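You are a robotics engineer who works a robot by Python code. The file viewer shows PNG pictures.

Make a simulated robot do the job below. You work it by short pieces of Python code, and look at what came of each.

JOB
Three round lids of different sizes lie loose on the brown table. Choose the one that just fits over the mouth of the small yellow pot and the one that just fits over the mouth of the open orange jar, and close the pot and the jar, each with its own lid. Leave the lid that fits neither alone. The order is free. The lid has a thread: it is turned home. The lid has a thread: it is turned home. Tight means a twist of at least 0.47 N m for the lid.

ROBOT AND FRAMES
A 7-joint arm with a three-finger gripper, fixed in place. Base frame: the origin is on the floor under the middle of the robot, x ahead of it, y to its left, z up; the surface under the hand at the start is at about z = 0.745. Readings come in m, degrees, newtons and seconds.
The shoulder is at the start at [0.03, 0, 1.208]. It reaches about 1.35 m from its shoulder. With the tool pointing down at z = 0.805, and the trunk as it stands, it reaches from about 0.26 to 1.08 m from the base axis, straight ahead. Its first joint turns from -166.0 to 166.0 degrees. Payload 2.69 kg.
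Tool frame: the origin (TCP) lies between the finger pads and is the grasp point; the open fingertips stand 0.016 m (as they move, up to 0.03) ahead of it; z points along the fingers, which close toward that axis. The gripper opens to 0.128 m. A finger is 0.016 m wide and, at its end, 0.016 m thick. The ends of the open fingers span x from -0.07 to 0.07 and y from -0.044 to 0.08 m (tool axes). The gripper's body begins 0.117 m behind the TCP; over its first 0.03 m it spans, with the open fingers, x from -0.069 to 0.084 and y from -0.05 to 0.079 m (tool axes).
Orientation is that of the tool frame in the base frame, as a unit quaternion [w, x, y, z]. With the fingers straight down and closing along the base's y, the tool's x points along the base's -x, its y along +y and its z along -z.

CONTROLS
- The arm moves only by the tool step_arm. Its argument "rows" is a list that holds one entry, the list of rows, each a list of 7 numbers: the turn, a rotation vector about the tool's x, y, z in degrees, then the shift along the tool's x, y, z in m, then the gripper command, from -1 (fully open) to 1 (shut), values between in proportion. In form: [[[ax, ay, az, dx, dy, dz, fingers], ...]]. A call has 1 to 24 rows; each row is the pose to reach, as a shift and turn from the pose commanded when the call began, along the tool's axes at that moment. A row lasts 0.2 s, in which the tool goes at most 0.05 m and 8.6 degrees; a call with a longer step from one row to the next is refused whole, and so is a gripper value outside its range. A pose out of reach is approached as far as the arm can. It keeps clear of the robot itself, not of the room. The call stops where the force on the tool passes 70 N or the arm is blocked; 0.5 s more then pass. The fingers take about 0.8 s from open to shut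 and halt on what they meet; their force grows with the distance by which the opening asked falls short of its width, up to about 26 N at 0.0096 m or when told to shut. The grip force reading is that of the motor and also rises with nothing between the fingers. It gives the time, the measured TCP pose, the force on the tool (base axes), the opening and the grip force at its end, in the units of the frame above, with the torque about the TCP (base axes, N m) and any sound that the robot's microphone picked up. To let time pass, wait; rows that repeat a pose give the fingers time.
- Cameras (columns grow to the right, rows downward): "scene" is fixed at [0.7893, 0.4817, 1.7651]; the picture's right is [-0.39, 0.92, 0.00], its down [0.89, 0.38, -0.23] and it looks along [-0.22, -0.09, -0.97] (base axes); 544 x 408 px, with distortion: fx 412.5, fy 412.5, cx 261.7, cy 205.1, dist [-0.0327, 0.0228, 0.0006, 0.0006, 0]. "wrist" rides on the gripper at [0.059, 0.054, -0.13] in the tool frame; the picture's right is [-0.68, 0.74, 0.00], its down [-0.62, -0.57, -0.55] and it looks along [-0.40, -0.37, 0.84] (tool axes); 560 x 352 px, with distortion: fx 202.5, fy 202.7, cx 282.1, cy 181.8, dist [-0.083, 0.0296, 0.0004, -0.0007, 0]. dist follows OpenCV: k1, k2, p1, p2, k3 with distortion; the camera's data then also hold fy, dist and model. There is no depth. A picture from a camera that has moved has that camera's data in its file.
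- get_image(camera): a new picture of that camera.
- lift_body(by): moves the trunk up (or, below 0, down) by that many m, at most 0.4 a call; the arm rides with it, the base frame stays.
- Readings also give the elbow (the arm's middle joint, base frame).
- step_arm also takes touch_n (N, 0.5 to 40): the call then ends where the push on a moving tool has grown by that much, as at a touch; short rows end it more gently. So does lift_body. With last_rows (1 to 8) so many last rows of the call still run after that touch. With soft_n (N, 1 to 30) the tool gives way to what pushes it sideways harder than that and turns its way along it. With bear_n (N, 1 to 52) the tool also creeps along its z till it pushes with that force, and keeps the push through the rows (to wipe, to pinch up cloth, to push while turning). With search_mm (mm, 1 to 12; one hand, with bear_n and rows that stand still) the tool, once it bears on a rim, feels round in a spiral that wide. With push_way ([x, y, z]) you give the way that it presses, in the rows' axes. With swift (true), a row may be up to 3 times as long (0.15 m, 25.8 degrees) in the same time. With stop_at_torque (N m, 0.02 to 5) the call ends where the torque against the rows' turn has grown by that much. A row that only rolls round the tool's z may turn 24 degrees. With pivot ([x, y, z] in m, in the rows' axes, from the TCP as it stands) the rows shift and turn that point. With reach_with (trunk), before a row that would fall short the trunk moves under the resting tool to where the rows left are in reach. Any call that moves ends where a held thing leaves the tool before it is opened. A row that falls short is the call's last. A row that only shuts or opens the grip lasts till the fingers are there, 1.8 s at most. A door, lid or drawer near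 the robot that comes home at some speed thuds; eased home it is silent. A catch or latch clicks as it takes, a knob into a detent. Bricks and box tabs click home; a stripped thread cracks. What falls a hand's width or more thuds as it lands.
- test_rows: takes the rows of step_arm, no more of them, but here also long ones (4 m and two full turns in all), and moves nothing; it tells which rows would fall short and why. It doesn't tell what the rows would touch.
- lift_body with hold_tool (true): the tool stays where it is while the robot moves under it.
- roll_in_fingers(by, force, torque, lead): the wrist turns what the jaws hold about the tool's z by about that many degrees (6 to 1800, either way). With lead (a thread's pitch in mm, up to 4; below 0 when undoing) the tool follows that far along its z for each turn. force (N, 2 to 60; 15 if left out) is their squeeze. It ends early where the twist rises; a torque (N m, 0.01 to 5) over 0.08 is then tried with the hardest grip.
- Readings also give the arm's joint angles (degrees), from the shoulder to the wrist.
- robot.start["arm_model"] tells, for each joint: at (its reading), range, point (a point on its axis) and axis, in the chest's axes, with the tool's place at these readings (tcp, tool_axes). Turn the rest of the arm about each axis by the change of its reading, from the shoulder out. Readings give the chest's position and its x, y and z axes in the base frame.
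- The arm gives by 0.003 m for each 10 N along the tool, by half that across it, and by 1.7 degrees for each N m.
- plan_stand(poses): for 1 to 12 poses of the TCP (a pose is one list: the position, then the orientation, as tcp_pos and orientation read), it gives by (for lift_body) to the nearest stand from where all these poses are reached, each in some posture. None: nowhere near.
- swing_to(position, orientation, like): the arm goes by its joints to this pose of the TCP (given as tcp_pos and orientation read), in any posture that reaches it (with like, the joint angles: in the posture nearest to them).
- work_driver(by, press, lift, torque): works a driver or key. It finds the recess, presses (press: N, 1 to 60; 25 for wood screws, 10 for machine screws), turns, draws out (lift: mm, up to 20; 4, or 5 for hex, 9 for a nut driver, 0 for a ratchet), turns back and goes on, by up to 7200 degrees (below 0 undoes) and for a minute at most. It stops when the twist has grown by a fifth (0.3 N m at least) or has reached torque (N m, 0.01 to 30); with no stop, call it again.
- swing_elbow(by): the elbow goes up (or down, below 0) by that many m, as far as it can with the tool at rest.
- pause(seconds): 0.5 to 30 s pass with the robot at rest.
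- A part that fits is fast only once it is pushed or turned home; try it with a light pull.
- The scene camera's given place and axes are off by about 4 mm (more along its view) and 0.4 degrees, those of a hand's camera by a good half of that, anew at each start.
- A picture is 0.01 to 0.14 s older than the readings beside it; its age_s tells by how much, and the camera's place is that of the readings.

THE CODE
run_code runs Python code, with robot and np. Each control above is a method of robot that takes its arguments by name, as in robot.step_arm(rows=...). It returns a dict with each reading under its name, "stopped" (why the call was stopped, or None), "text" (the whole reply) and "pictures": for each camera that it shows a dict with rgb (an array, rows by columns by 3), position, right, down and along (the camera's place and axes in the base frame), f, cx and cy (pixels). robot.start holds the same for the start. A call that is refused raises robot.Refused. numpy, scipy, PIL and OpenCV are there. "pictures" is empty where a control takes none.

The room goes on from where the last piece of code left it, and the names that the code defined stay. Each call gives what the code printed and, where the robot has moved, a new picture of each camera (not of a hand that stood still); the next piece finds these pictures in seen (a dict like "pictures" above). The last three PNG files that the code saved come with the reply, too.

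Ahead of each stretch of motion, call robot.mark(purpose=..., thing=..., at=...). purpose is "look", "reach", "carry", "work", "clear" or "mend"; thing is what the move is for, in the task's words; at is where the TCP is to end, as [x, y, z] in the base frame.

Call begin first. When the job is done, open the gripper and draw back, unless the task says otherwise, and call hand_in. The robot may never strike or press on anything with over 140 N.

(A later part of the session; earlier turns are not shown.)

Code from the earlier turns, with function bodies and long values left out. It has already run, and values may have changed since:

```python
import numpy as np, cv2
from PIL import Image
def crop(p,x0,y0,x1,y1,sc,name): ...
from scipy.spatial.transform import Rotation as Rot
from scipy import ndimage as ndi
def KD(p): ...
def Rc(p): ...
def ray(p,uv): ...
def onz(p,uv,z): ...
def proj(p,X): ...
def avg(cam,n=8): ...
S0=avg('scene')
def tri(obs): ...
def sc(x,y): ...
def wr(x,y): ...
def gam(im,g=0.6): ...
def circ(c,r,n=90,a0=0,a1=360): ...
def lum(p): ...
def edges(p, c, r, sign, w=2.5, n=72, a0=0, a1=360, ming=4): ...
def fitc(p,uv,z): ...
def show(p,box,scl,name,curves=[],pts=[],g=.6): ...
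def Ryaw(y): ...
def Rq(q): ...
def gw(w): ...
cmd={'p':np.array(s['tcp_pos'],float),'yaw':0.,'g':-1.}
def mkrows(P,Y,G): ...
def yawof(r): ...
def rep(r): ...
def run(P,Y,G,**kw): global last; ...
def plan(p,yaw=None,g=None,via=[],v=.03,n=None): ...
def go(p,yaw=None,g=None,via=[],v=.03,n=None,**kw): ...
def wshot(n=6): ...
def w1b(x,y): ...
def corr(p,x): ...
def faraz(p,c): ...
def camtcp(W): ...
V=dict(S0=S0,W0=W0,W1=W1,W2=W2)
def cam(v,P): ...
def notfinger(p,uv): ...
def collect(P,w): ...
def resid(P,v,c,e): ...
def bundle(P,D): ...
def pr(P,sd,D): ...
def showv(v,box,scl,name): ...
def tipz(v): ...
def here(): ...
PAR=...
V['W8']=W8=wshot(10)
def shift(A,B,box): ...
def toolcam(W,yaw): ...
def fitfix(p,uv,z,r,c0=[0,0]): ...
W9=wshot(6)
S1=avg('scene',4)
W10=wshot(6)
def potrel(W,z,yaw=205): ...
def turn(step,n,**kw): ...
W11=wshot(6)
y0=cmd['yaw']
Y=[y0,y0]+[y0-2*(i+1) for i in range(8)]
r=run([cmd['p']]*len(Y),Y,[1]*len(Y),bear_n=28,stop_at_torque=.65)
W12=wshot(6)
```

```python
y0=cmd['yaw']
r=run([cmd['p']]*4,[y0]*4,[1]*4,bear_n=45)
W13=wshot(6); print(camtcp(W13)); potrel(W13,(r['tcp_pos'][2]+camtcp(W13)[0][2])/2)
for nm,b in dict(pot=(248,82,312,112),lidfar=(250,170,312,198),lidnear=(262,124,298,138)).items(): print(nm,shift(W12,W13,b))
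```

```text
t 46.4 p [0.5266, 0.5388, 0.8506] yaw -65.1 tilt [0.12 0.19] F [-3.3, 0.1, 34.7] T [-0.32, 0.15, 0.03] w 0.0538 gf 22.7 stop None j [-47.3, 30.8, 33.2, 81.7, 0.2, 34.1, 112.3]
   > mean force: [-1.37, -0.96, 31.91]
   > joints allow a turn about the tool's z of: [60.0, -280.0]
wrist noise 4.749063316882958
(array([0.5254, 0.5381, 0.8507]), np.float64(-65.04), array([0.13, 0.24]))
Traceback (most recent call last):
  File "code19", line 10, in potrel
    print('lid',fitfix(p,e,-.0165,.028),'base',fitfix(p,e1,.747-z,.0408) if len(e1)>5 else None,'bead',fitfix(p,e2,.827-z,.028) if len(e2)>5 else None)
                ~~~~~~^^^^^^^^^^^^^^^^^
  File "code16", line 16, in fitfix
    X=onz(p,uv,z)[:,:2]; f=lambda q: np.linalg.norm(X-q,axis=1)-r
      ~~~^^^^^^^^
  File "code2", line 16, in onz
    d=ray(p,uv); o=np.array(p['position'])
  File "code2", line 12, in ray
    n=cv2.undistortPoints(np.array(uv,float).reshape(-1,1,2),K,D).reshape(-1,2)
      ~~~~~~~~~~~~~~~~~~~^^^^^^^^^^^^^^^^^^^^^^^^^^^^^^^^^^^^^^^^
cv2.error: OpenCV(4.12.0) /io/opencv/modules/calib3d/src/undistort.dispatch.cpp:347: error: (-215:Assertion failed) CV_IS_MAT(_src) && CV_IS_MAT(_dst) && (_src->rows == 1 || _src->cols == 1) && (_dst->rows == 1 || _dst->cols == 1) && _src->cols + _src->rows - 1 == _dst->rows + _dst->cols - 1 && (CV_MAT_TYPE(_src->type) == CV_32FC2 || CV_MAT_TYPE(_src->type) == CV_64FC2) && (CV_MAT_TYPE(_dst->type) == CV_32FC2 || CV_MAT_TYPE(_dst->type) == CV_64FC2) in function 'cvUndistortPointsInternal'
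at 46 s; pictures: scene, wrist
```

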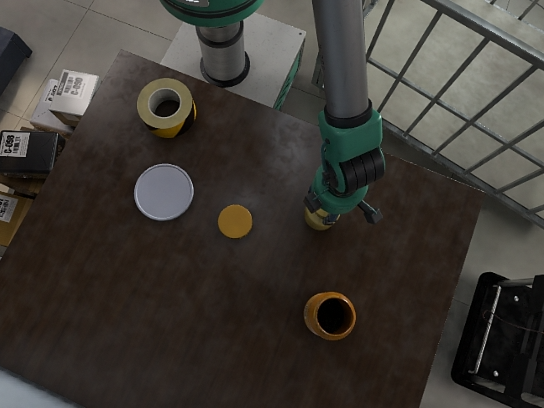

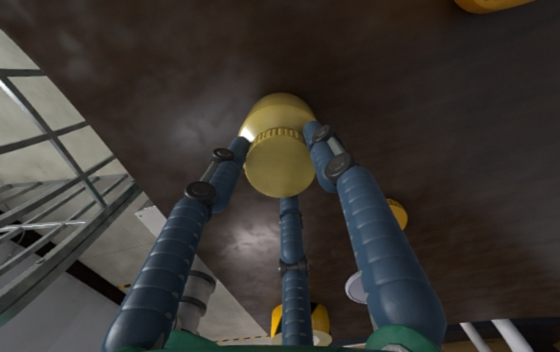

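```python
S2=avg('scene',4)
print('pot shift S0->S1',shift(S0,S1,(302,216,332,233)),'S0->S2',shift(S0,S2,(302,214,322,233)))
def unroll(W,zt,z0,z1,rf,name=None,c=(-.0007,.0004)):
    p=toolcam(W,205); a=np.radians(faraz(p,[0,0])+180+np.linspace(-55,55,881)); L=p['spl']
    rows=[]
    for z in np.linspace(z0,z1,120):
        r_=rf(z); uv=proj(p,np.c_[c[0]+r_*np.cos(a),c[1]+r_*np.sin(a),np.full(len(a),z-zt)])
        rows.append(ndi.map_coordinates(L,[uv[:,1],uv[:,0]],prefilter=False))
    A=np.array(rows); A=A/ndi.gaussian_filter(A,(30,60)); return ((A-1)*300+128).clip(0,255).astype(np.uint8)
Image.fromarray(np.vstack([unroll(W,z,.805,.85,lambda z:.028) for W,z in((W8,.873),(W9,.873),(W10,.8645),(W11,.8625),(W12,.862),(W13,.851))])).save('a.png')
show(W13,(225,80,345,210),9,'b.png')
Image.fromarray(np.hstack([cv2.resize(gam(S['f32'])[180:240,295:345],None,fx=8,fy=8,interpolation=cv2.INTER_CUBIC) for S in(S0,S1,S2)])).save('c.png')
```

```text
scene noise 0.6016504988262001
pot shift S0->S1 (array([0.68, 0.92]), 0.889) S0->S2 (array([-0.46,  2.39]), 0.981)
at 46 s; pictures: a.png, b.png, c.png
```

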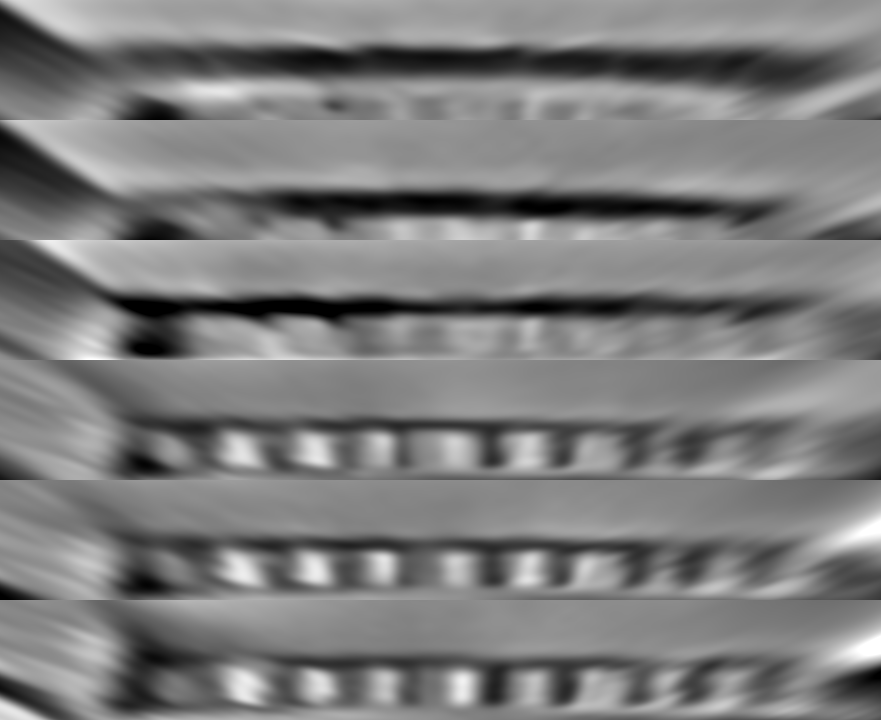

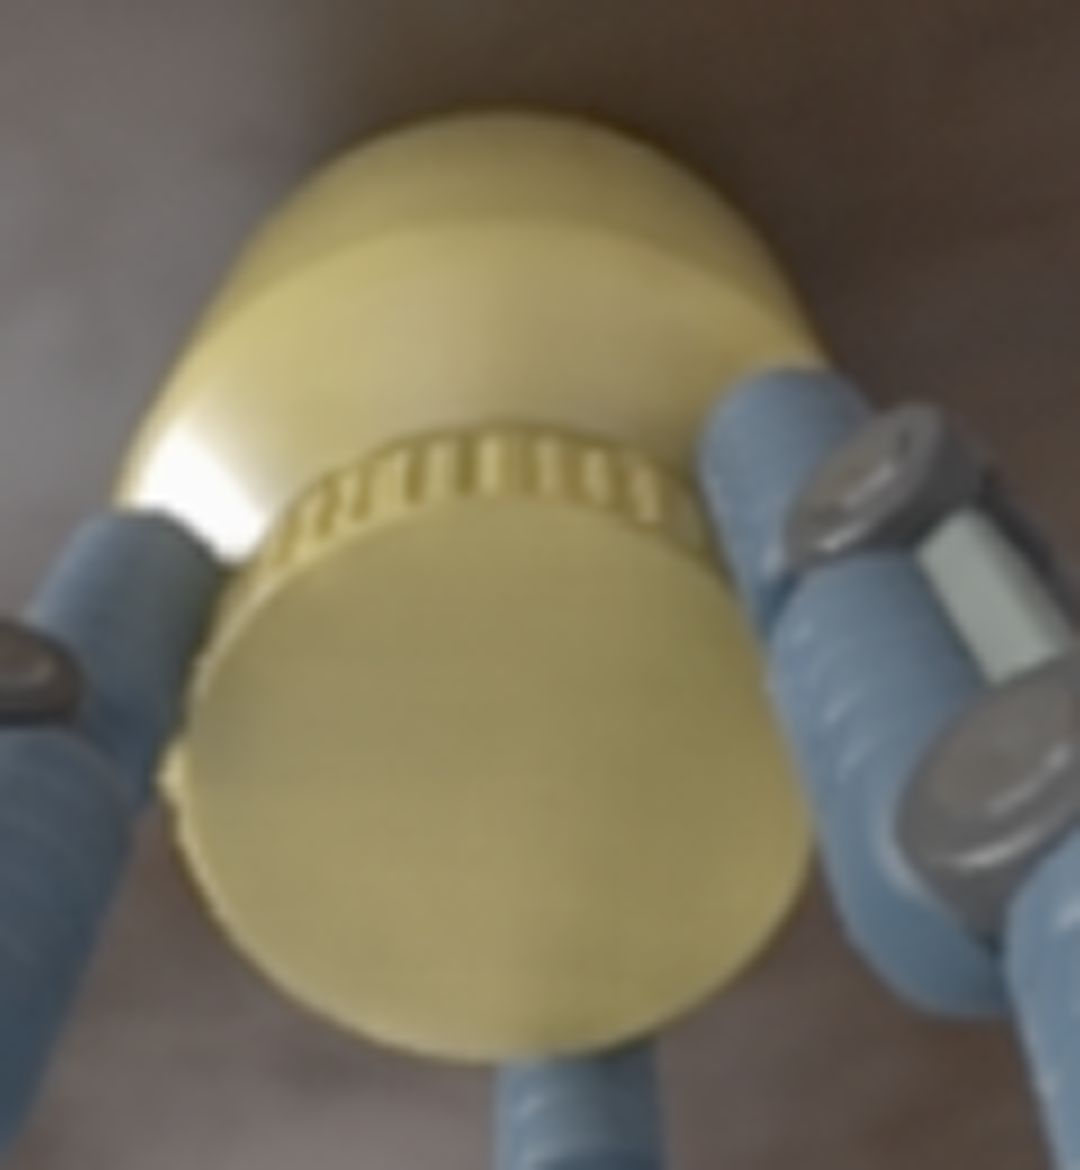

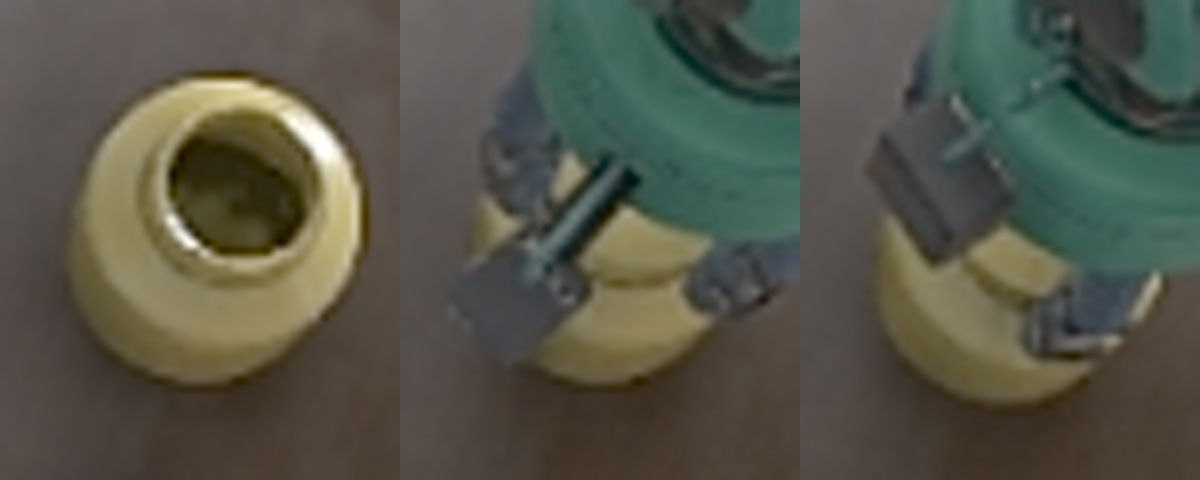

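```python
robot.mark(purpose='reach',thing='the top of the yellow lid, to press the pot on the table while tightening',at=[.5232,.536,.877])
cmd['p']=np.array([.5232,.536,.8403]); y0=cmd['yaw']; go_=gw(.068)
zs=[.8455,.8505,.8505,.858,.868,.877,.883,.885,.885]
Y=[y0,y0,y0,y0+4,y0+12,y0+20,y0+28,y0+36,y0+40]
G=[1,1,go_,go_,go_,go_,go_,gw(.05),gw(.035)]
r=run([[.5232,.536,z] for z in zs],Y,G)
W14=wshot(6); print(camtcp(W14))
def lidrel(W,yaw,dz,r_,w=4,box=(220,80,340,200)):
    p=toolcam(W,yaw); a=faraz(p,[0,0]); c=np.zeros(2)
    for ww in(w,2):
        e=notfinger(p,edges(p,[*c,dz],r_,-1,ww,80,a-100,a+100)); f=fitfix(p,e,dz,r_); c=f[0]/1e3
    print('lid',f,fitc(p,e,dz)); show(p,box,8,'a.png',[circ([*c,dz],r_)],[e]); return c
lidrel(W14,cmd['yaw'],.8462-.885,.028)
```

```text
t 48.8 p [0.5231, 0.5367, 0.8795] yaw -25.4 tilt [0.05 0.22] F [0.0, 0.3, 0.4] T [0.02, 0.02, -0.01] w 0.0344 gf 0.1 stop None j [-47.4, 28.1, 32.9, 83.2, 0.1, 35.5, 72.7]
   > joints allow a turn about the tool's z of: [100.0, -240.0]
wrist noise 3.7673900587197644
(array([0.5223, 0.5355, 0.8784]), np.float64(-25.39), array([0.2 , 0.38]))
lid (array([ 3.14, -1.22]), np.float64(0.09), 15) (array([ 0.0032, -0.0009,  0.0283]), np.float64(9e-05), 15)
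at 49 s; pictures: scene, wrist, a.png
```

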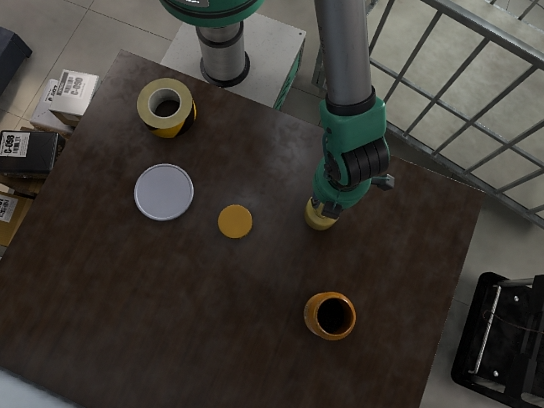

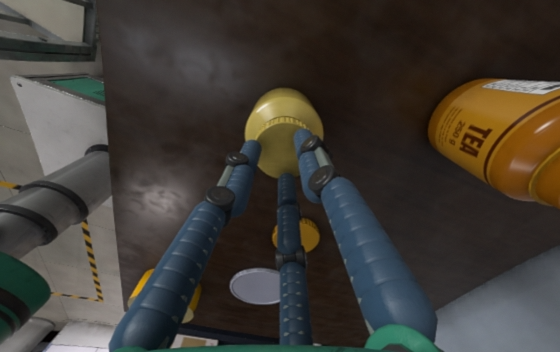

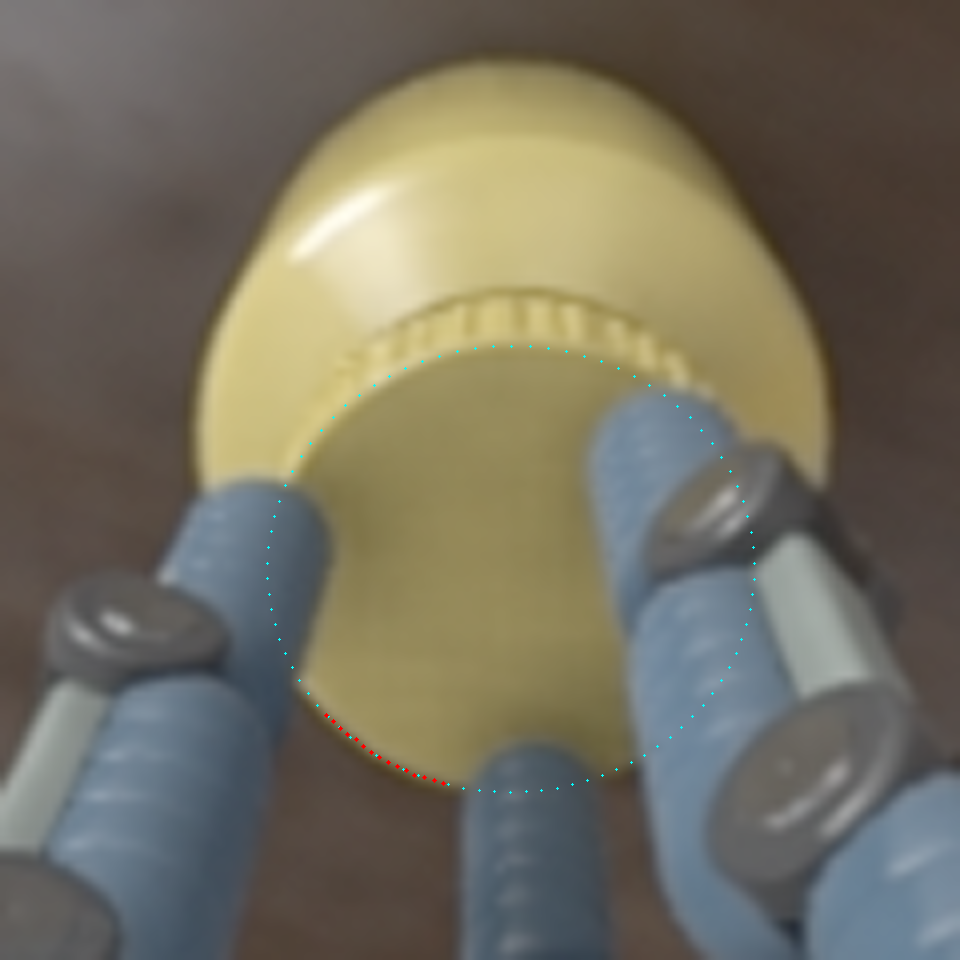

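```python
cmd['p']=np.array([.5228,.536,.879]); cmd['yaw']=-25.4
yaw=cmd['yaw']; z=.879
c=lidrel(W14,yaw,.8462-z,.028)
p=toolcam(W14,yaw); a=faraz(p,[0,0])+180
e1=edges(p,[*c,.747-z],.0408,-1,3,60,a-60,a+60); print('base',fitfix(p,e1,.747-z,.0408))
e2=notfinger(p,edges(p,[*c,.8462-z],.027,1,2,60,a-55,a+45)); print('near top',fitfix(p,e2,.8462-z,.027),fitc(p,e2,.8462-z))
e3=notfinger(p,np.vstack([edges(p,[*c,.8098-z],.0412,-1,3,30,a+65,a+100),edges(p,[*c,.8098-z],.0412,-1,3,30,a-100,a-65)])); print('shoulder',fitfix(p,e3,.8098-z,.0412))
bias=lambda yaw: Rot.from_euler('z',yaw-205,degrees=True).apply([-.0007,.00045,0])[:2]
print('bias',bias(yaw)*1e3,'offset',(c-bias(yaw))*1e3)
tips=[Ryaw(yaw).apply([.0252*np.cos(t),.0252*np.sin(t),.03])+[*bias(yaw),0] for t in np.radians([90,210,330])]
show(p,(220,80,340,200),8,'a.png',[circ([*c,.8462-z],.028)]+[circ(t,.008,24) for t in tips],[e1,e2,e3])
```

```text
lid (array([2.34, 2.31]), np.float64(0.09), 15) (array([0.0022, 0.0016, 0.0272]), np.float64(9e-05), 15)
base (array([2.21, 1.41]), np.float64(0.32), 59)
near top (array([3.06, 2.08]), np.float64(0.27), 44) (array([-86.552 , 148.3071, 171.6899]), np.float64(0.00153), 44)
shoulder (array([2.63, 1.05]), np.float64(0.32), 54)
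bias [ 0.09946583 -0.82620007] offset [2.24053417 3.13620007]
at 49 s; pictures: a.png
```

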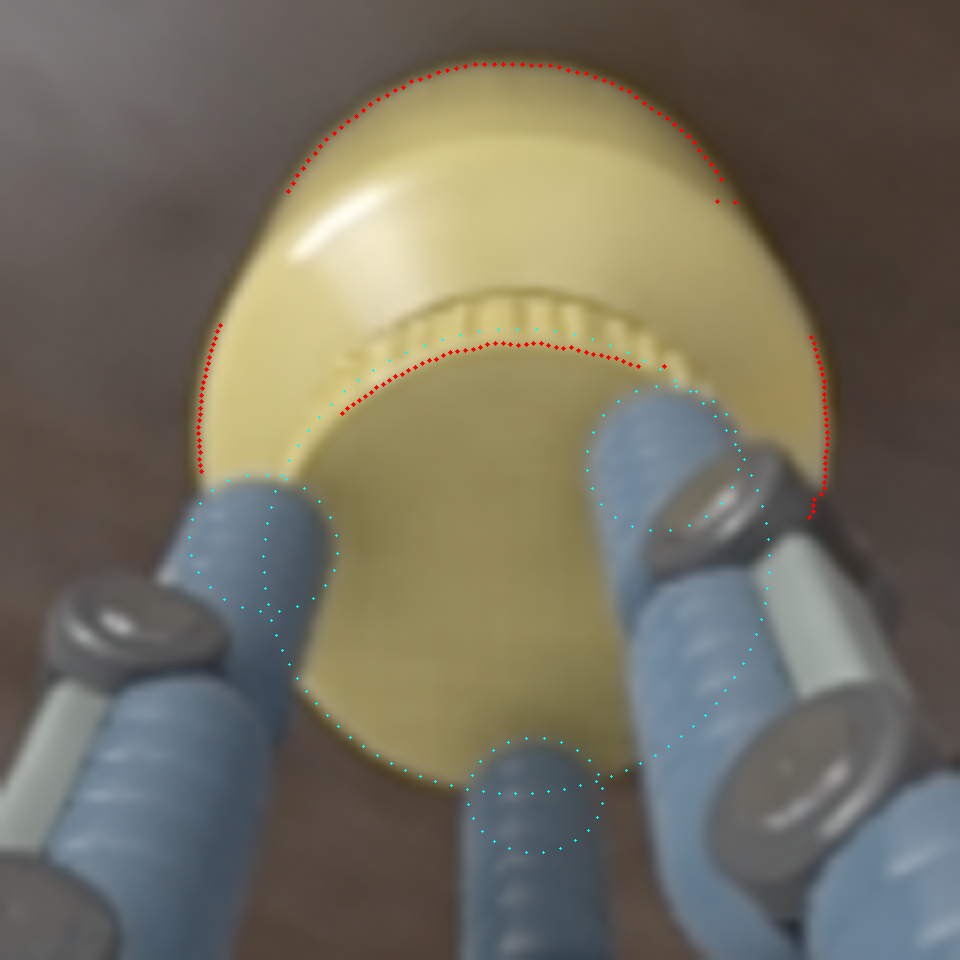

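```python
robot.mark(purpose='work',thing='press on the yellow lid and turn it tight on the small yellow pot',at=[.5252,.5385,.875])
P=[[.5248,.538,.879],[.5252,.5385,.8775],[.5252,.5385,.875],[.5252,.5385,.872],[.5252,.5385,.872],[.5252,.5385,.872]]
r=run(P,[cmd['yaw']]*6,[cmd['g']]*6)
def topcheck(r):
    W=wshot(6); print(camtcp(W)); yaw=yawof(r); z=(r['tcp_pos'][2]+camtcp(W)[0][2])/2
    c=lidrel(W,yaw,-.030,.028); p=toolcam(W,yaw); a=faraz(p,[0,0])+180
    e1=edges(p,[*c,.747-z],.0408,-1,3,60,a-60,a+60); print('base off',fitfix(p,e1,.747-z,.0408)[0]-bias(yaw)*1e3,'lid off',(c-bias(yaw))*1e3)
    return W
W15=topcheck(r)
```

```text
t 50.1 p [0.5268, 0.5379, 0.877] yaw -25.5 tilt [0.03 0.11] F [-0.9, -2.4, 10.1] T [-0.07, 0.08, 0.02] w 0.0344 gf 0.1 stop None j [-47.3, 28.8, 32.7, 82.5, 0.1, 35.8, 72.7]
   > mean force: [-1.19, -1.48, 10.05]
   > joints allow a turn about the tool's z of: [100.0, -240.0]
wrist noise 2.79189292798317
(array([0.526 , 0.5387, 0.8749]), np.float64(-25.48), array([0.1, 0.2]))
lid (array([-0.97,  0.39]), np.float64(0.07), 15) (array([-0.0007,  0.0025,  0.0301]), np.float64(6e-05), 15)
base off [-0.97741126  0.39644482] lid off [-1.06741126  1.21644482]
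at 50 s; pictures: scene, wrist, a.png
```

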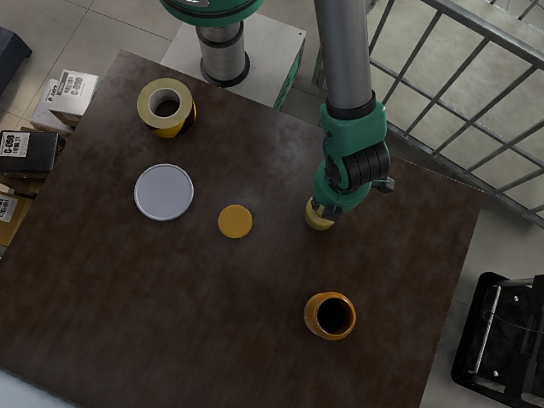

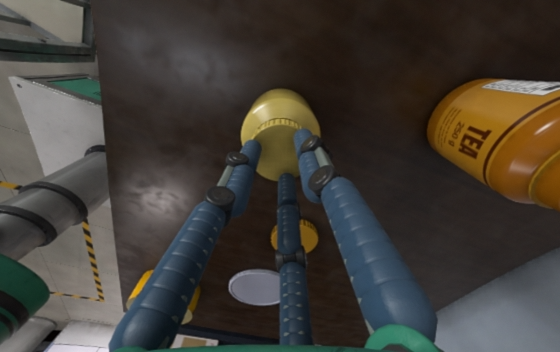

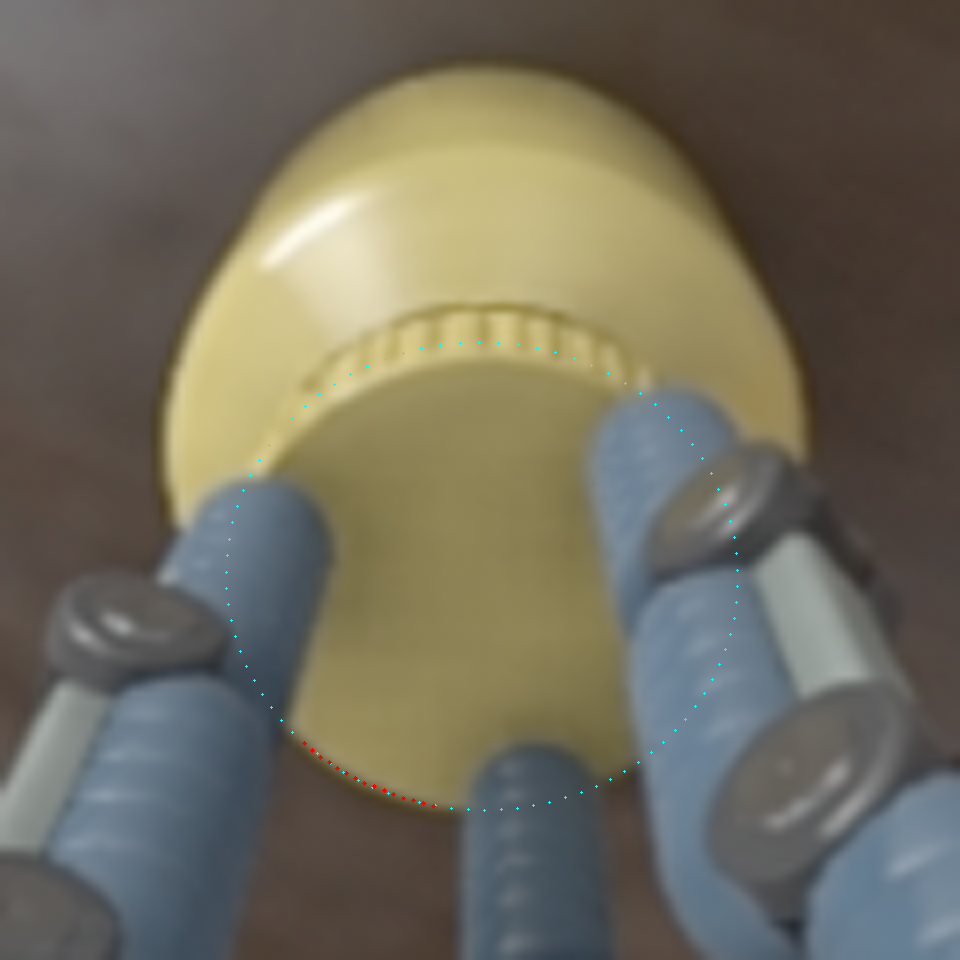

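```python
base=np.array([.5252,.5385,.876]); rad=np.array([base[0]-.03,base[1],0]); rad/=np.linalg.norm(rad)
def loadpose(N,cz=.00044,cr=.00017): return base-rad*cr*N-np.array([0,0,cz*N])
P=[loadpose(N) for N in(18,27,36,45,45,45,45)]
r=run(P,[cmd['yaw']]*7,[cmd['g']]*7)
W16=topcheck(r)
```

```text
t 51.6 p [0.5256, 0.5386, 0.8769] yaw -25.5 tilt [0.6  0.57] F [2.5, 4.2, 40.1] T [-0.22, 0.08, -0.02] w 0.0349 gf 1.0 stop None j [-47.4, 28.6, 33.0, 82.8, -0.1, 35.0, 73.0]
   > mean force: [3.4, 4.68, 40.43]
   > joints allow a turn about the tool's z of: [100.0, -240.0]
wrist noise 2.415980214281976
(array([0.5242, 0.5391, 0.8745]), np.float64(-25.44), array([0.6 , 0.49]))
lid (array([-0.95,  0.12]), np.float64(0.08), 16) (array([ -25.2787, -289.1866,  290.2619]), np.float64(0.0033), 16)
base off [-1.20738223 -0.23355175] lid off [-1.04738223  0.94644825]
at 52 s; pictures: scene, wrist, a.png
```

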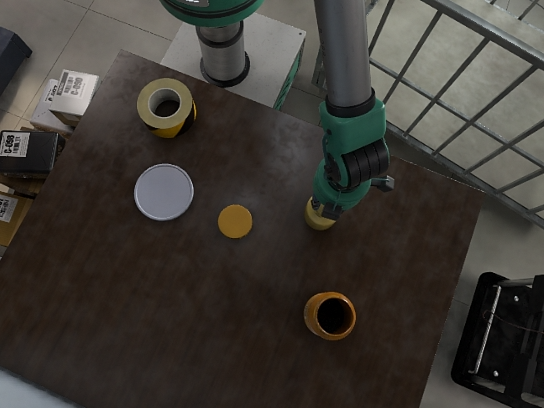

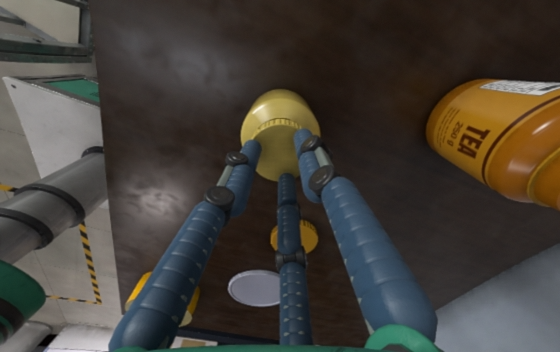

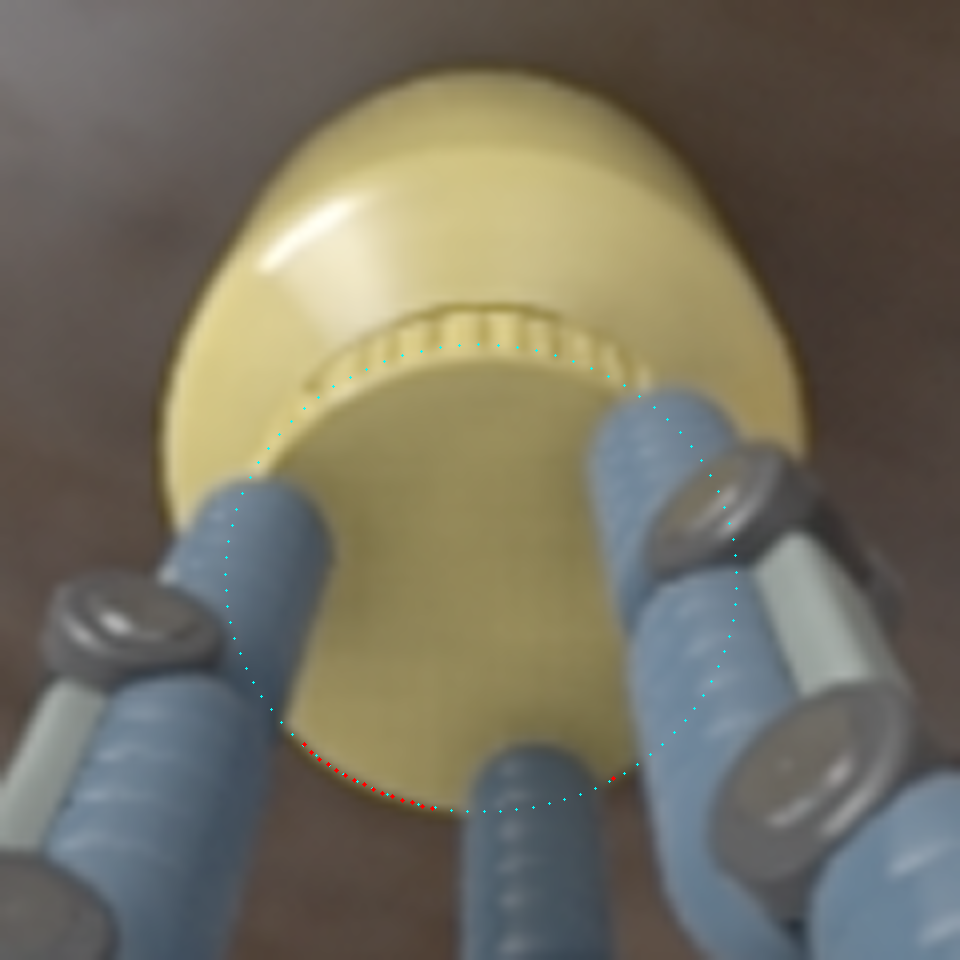

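```python
lp=lambda dz,dr: base-rad*dr/1e3-np.array([0,0,dz/1e3])
y0=cmd['yaw']
P=[lp(23,7.8),lp(26,7.9)]+[lp(28.3,8)]*9
Y=[y0]*3+[y0-2*(i+1) for i in range(8)]
r=run(P,Y,[cmd['g']]*len(P),stop_at_torque=.7)
W17=topcheck(r); print(shift(W16,W17,(262,116,300,130)))
```

```text
t 55.8 p [0.5269, 0.538, 0.8751] yaw -40.2 tilt [0.3 0.5] F [1.8, 0.1, 55.2] T [-0.29, 0.21, 0.48] w 0.0354 gf 2.0 stop None j [-47.3, 28.8, 32.8, 82.6, 0.3, 35.3, 87.4]
   > joints allow a turn about the tool's z of: [80.0, -260.0]
wrist noise 3.1421107552796967
(array([0.5258, 0.5373, 0.8758]), np.float64(-40.39), array([0.25, 0.55]))
lid (array([-0.94,  0.33]), np.float64(0.07), 14) (array([-0.0001,  0.0025,  0.0303]), np.float64(7e-05), 14)
base off [-0.82454294  0.17411751] lid off [-0.82454294  1.15411751]
(array([-0.02,  0.02]), 0.958)
at 56 s; pictures: scene, wrist, a.png
```

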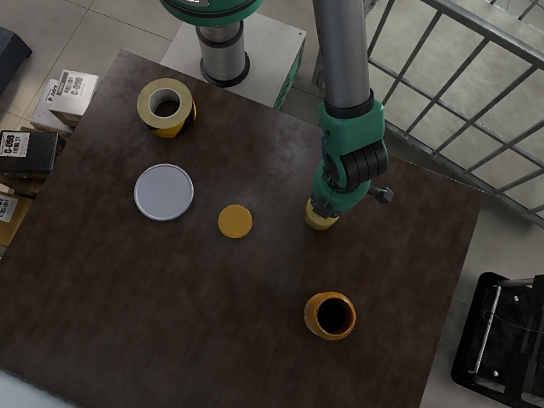

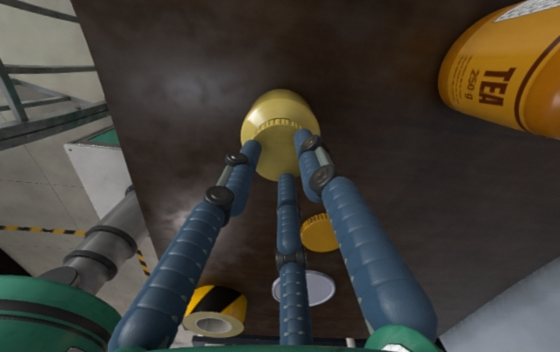

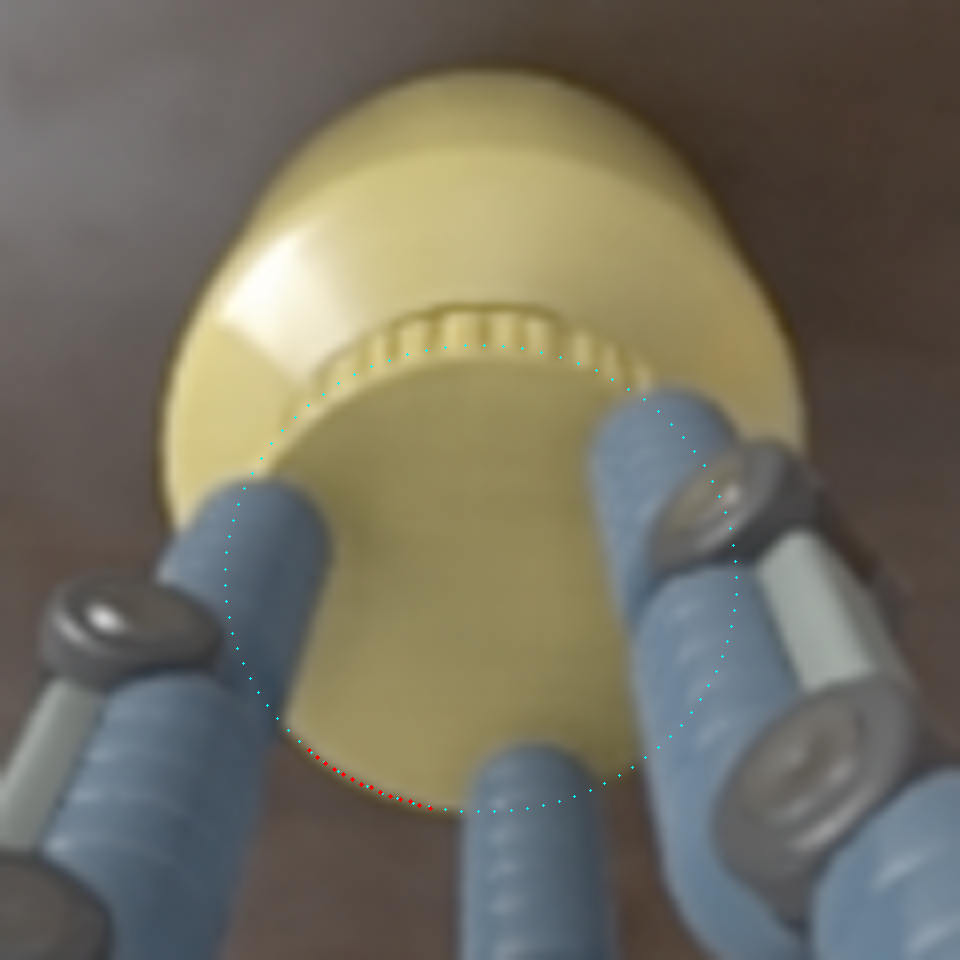

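```python
y0=cmd['yaw']
P=[lp(31.3,8.6)]+[lp(34,9.1)]*8
Y=[y0]*2+[y0-2*(i+1) for i in range(7)]
r=run(P,Y,[cmd['g']]*len(P))
W18=topcheck(r); print(shift(W17,W18,(262,116,300,130)))
```

```text
t 57.9 p [0.5254, 0.5369, 0.8762] yaw -53.8 tilt [0.16 0.31] F [-0.6, -3.2, 69.0] T [-0.3, 0.29, 0.97] w 0.0359 gf 3.4 stop None j [-47.2, 29.0, 32.8, 82.5, 0.3, 35.6, 100.7]
   > joints allow a turn about the tool's z of: [70.0, -270.0]
wrist noise 1.8440361486851755
(array([0.5239, 0.5377, 0.8749]), np.float64(-53.63), array([0.14, 0.35]))
lid (array([-0.78,  0.52]), np.float64(0.09), 16) (array([0.0004, 0.002 , 0.0298]), np.float64(9e-05), 16)
base off [-0.52390158  0.58382411] lid off [-0.47390158  1.29382411]
(array([-0.34,  0.11]), 0.977)
at 58 s; pictures: scene, wrist, a.png
```

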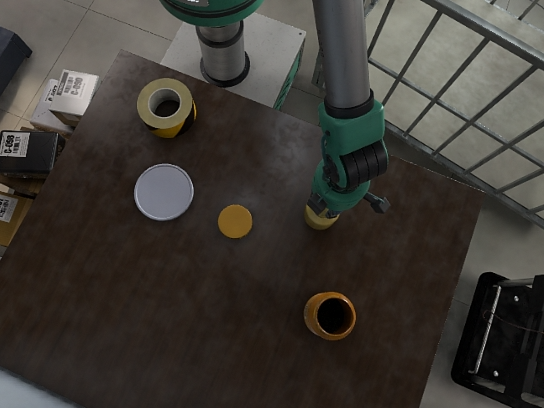

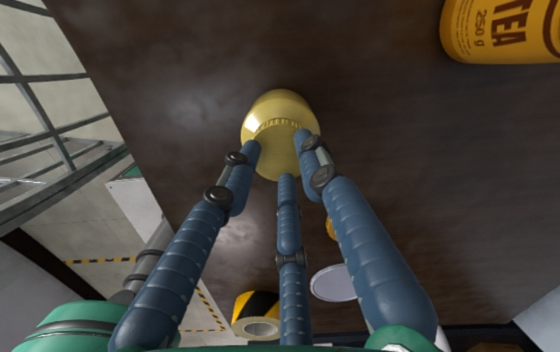

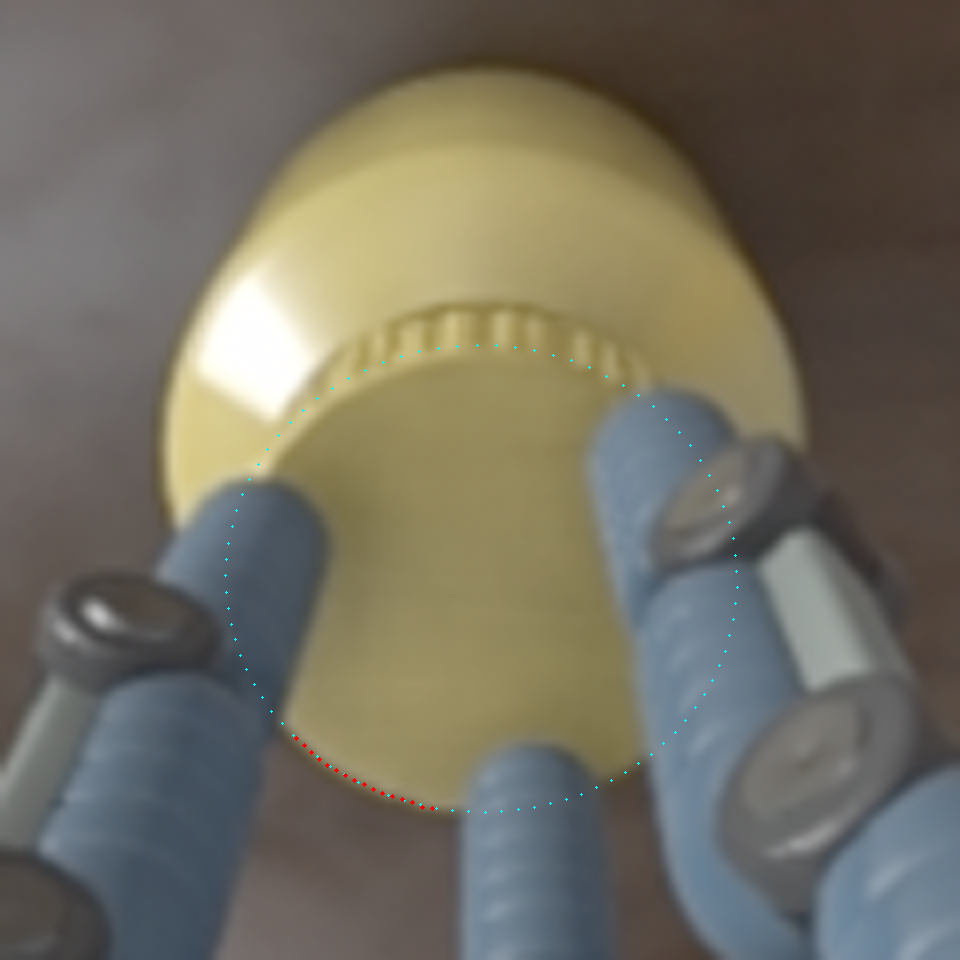

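```python
y0=cmd['yaw']
robot.mark(purpose='clear',thing='the closed small yellow pot',at=[.5252,.5385,.895])
P=[lp(24,6.5),lp(12,3),lp(0,0),lp(-18,0)]
r=run(P,[y0+1,y0+1.7,y0+1.7,y0+4],[cmd['g']]*4)
if not r['stopped']:
    robot.mark(purpose='reach',thing='the orange lid that fits the open orange jar',at=[.6277,.349,.7745])
    r=go([.6277,.349,.805],yaw=105,g=gw(.1),via=[[.545,.50,.95],[.6277,.349,.95],[.6277,.349,.88]])
    V['W20']=W20=wshot(); print(camtcp(W20))
    c=lidrel(W20,105,.759-.805,.0426,box=(210,85,350,215))
```

```text
t 59.1 p [0.5273, 0.5389, 0.893] yaw -51.4 tilt [-0.15 -0.05] F [0.1, 0.3, -0.9] T [-0.02, 0.0, 0.01] w 0.0344 gf 0.0 stop stopped in row 4: the held thing left the tool; the commanded pose is now the measured one j [-47.4, 27.8, 32.1, 82.7, 0.0, 37.4, 98.9]
   > joints allow a turn about the tool's z of: [70.0, -270.0]
   > stopped in row 4: the held thing left the tool; the commanded pose is now the measured one
at 59 s; pictures: scene, wrist
```

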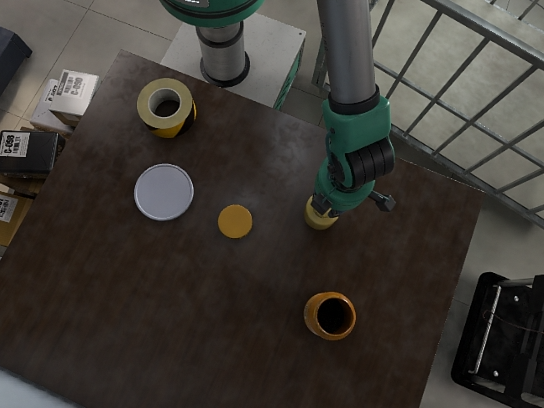

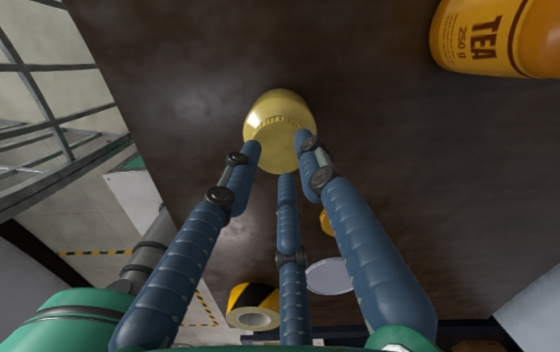

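```python
h=here(); print(h)
cmd['p']=(np.array(r['tcp_pos'])+h[0])/2; cmd['yaw']=(yawof(r)+h[1])/2
robot.mark(purpose='reach',thing='the orange lid that fits the open orange jar',at=[.6277,.349,.7745])
r=go([.6277,.349,.805],yaw=105,g=gw(.1),via=[[.56,.48,.925],[.6277,.349,.93],[.6277,.349,.87]])
V['W20']=W20=wshot(); print(camtcp(W20))
c=lidrel(W20,105,.759-.805,.0426,box=(210,85,350,215))
```

```text
(array([0.5264, 0.5403, 0.8916]), np.float64(-51.53), array([-0.08, -0.02]))
t 64.2 p [0.6301, 0.3488, 0.8047] yaw 104.8 tilt [-0.27  0.21] F [-0.7, 0.5, -0.2] T [-0.01, -0.01, -0.01] w 0.1006 gf 0.0 stop None j [-30.2, 30.4, 36.9, 84.3, 0.4, 28.6, -75.1]
   > joints allow a turn about the tool's z of: [240.0, -90.0]
wrist noise 1.9125295664108737
(array([0.6274, 0.3488, 0.8058]), np.float64(104.88), array([-0.25,  0.19]))
lid (array([1.19, 0.79]), np.float64(0.16), 80) (array([0.0011, 0.0006, 0.0427]), np.float64(0.00014), 80)
at 64 s; pictures: scene, wrist, a.png
```

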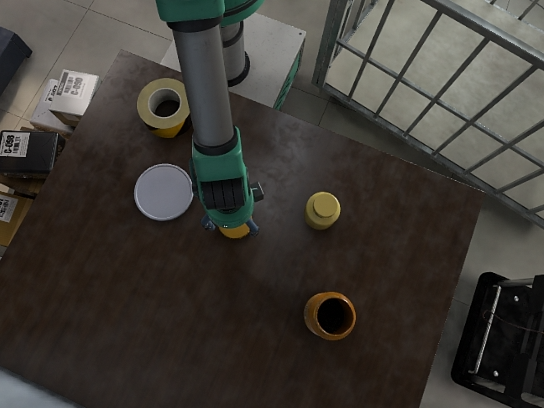

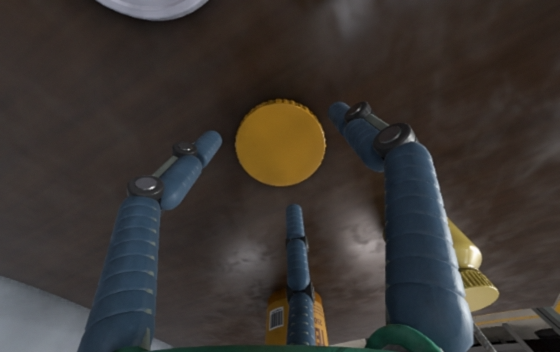

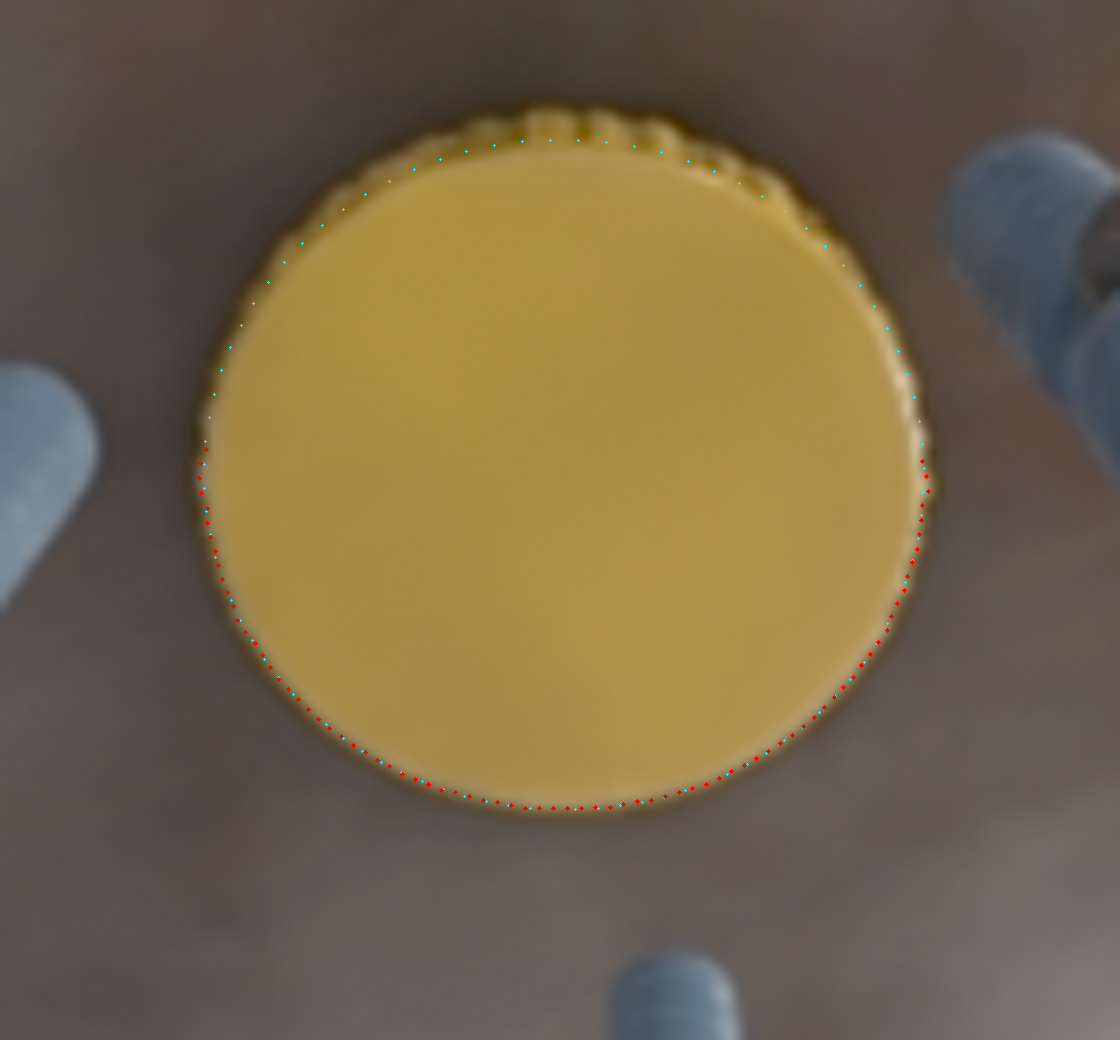

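```python
xy=cmd['p'][:2]+c-bias(105)
zs=[.797,.787,.779,.7745,.7745,.7745,.7745,.7745,.7745]
G=[gw(.1)]*4+[gw(.092),gw(.083),gw(.073),1,1]
r=run([[*xy,z] for z in zs],[105]*9,G)
V['W21']=W21=wshot(); print(camtcp(W21))
c=lidrel(W21,105,.759-.7745,.0426,box=(210,85,350,215))
```

```text
t 66.9 p [0.6296, 0.3494, 0.7748] yaw 104.7 tilt [-0.18  0.14] F [-0.4, -0.1, 1.0] T [-0.02, -0.01, 0.01] w 0.0843 gf 24.5 stop None j [-30.2, 32.9, 37.5, 82.8, 0.4, 27.0, -74.9]
   > mean force: [-0.28, -0.24, 0.33]
   > joints allow a turn about the tool's z of: [240.0, -90.0]
wrist noise 1.6885591403564166
(array([0.6272, 0.3481, 0.776 ]), np.float64(104.77), array([-0.13,  0.04]))
lid (array([-0.61, -1.64]), np.float64(0.16), 68) (array([-0.0005, -0.0014,  0.0424]), np.float64(0.00013), 68)
at 67 s; pictures: scene, wrist, a.png
```

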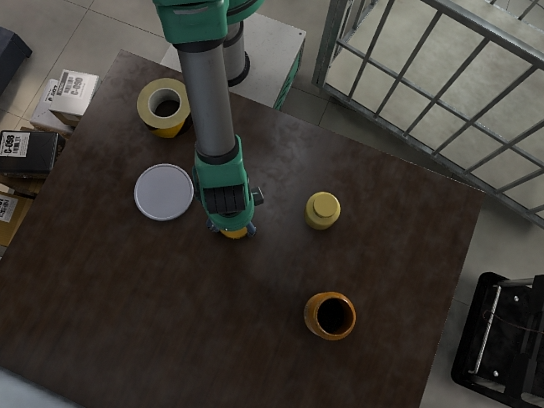

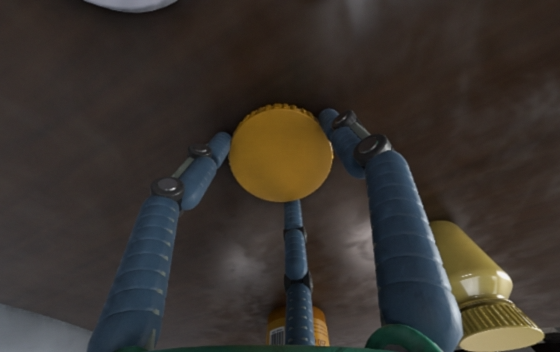

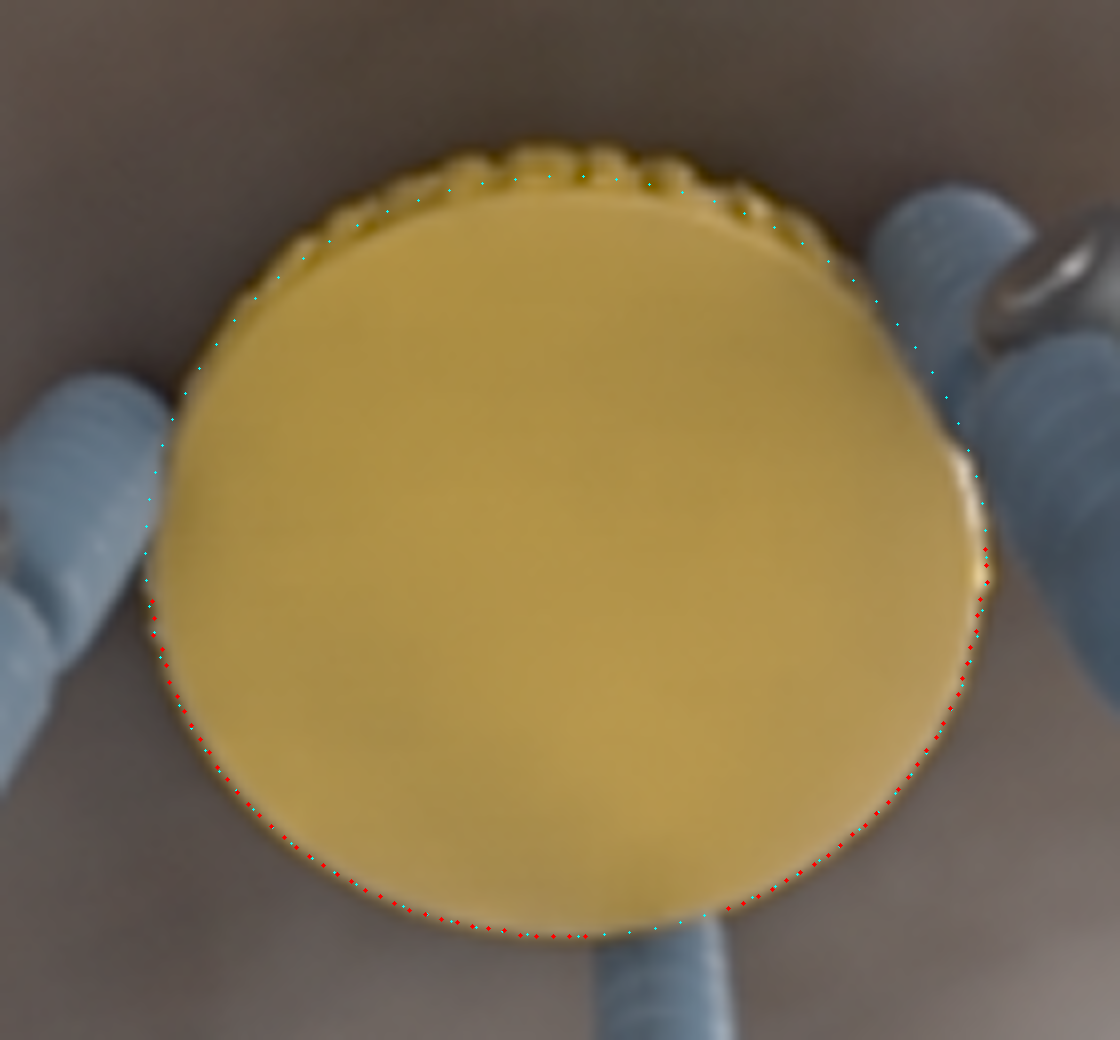

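```python
p=toolcam(W21,105); a=faraz(p,[0,0])
e=notfinger(p,edges(p,[*c,-.0155],.0426,-1,2,80,a-85,a+85))
for dz in(-.016,-.017,-.018,-.019,-.02): print(dz,fitc(p,e,dz))
J=np.array([PAR['jx'],PAR['jy'],PAR['jz']])
cs=[]
for t,y in(([.725,.60,.975],185),([.71,.60,.99],185),([.751,.636,.935],205)):
    R=Rot.from_euler('z',105-y,degrees=True); cs.append(circ(R.apply(J-t),.04,160))
show(p,(130,40,420,230),4,'a.png',cs)
show(cam('W2',PAR),(75,120,240,270),7,'b.png',[circ([*J[:2],z],r_) for z,r_ in((.8931,.04),(.879,.043),(.86,.0505),(.747,.0505))])
show(W21,(430,210,560,352),7,'c.png')
```

```text
-0.016 (array([-0.0003, -0.0011,  0.0425]), np.float64(0.00011), 70)
-0.017 (array([-0.0001, -0.0007,  0.0428]), np.float64(0.00011), 70)
-0.018 (array([ 0.0002, -0.0002,  0.0431]), np.float64(0.00011), 70)
-0.019 (array([0.0004, 0.0002, 0.0433]), np.float64(0.00011), 70)
-0.02 (array([0.0007, 0.0007, 0.0436]), np.float64(0.00011), 70)
at 67 s; pictures: a.png, b.png, c.png
```

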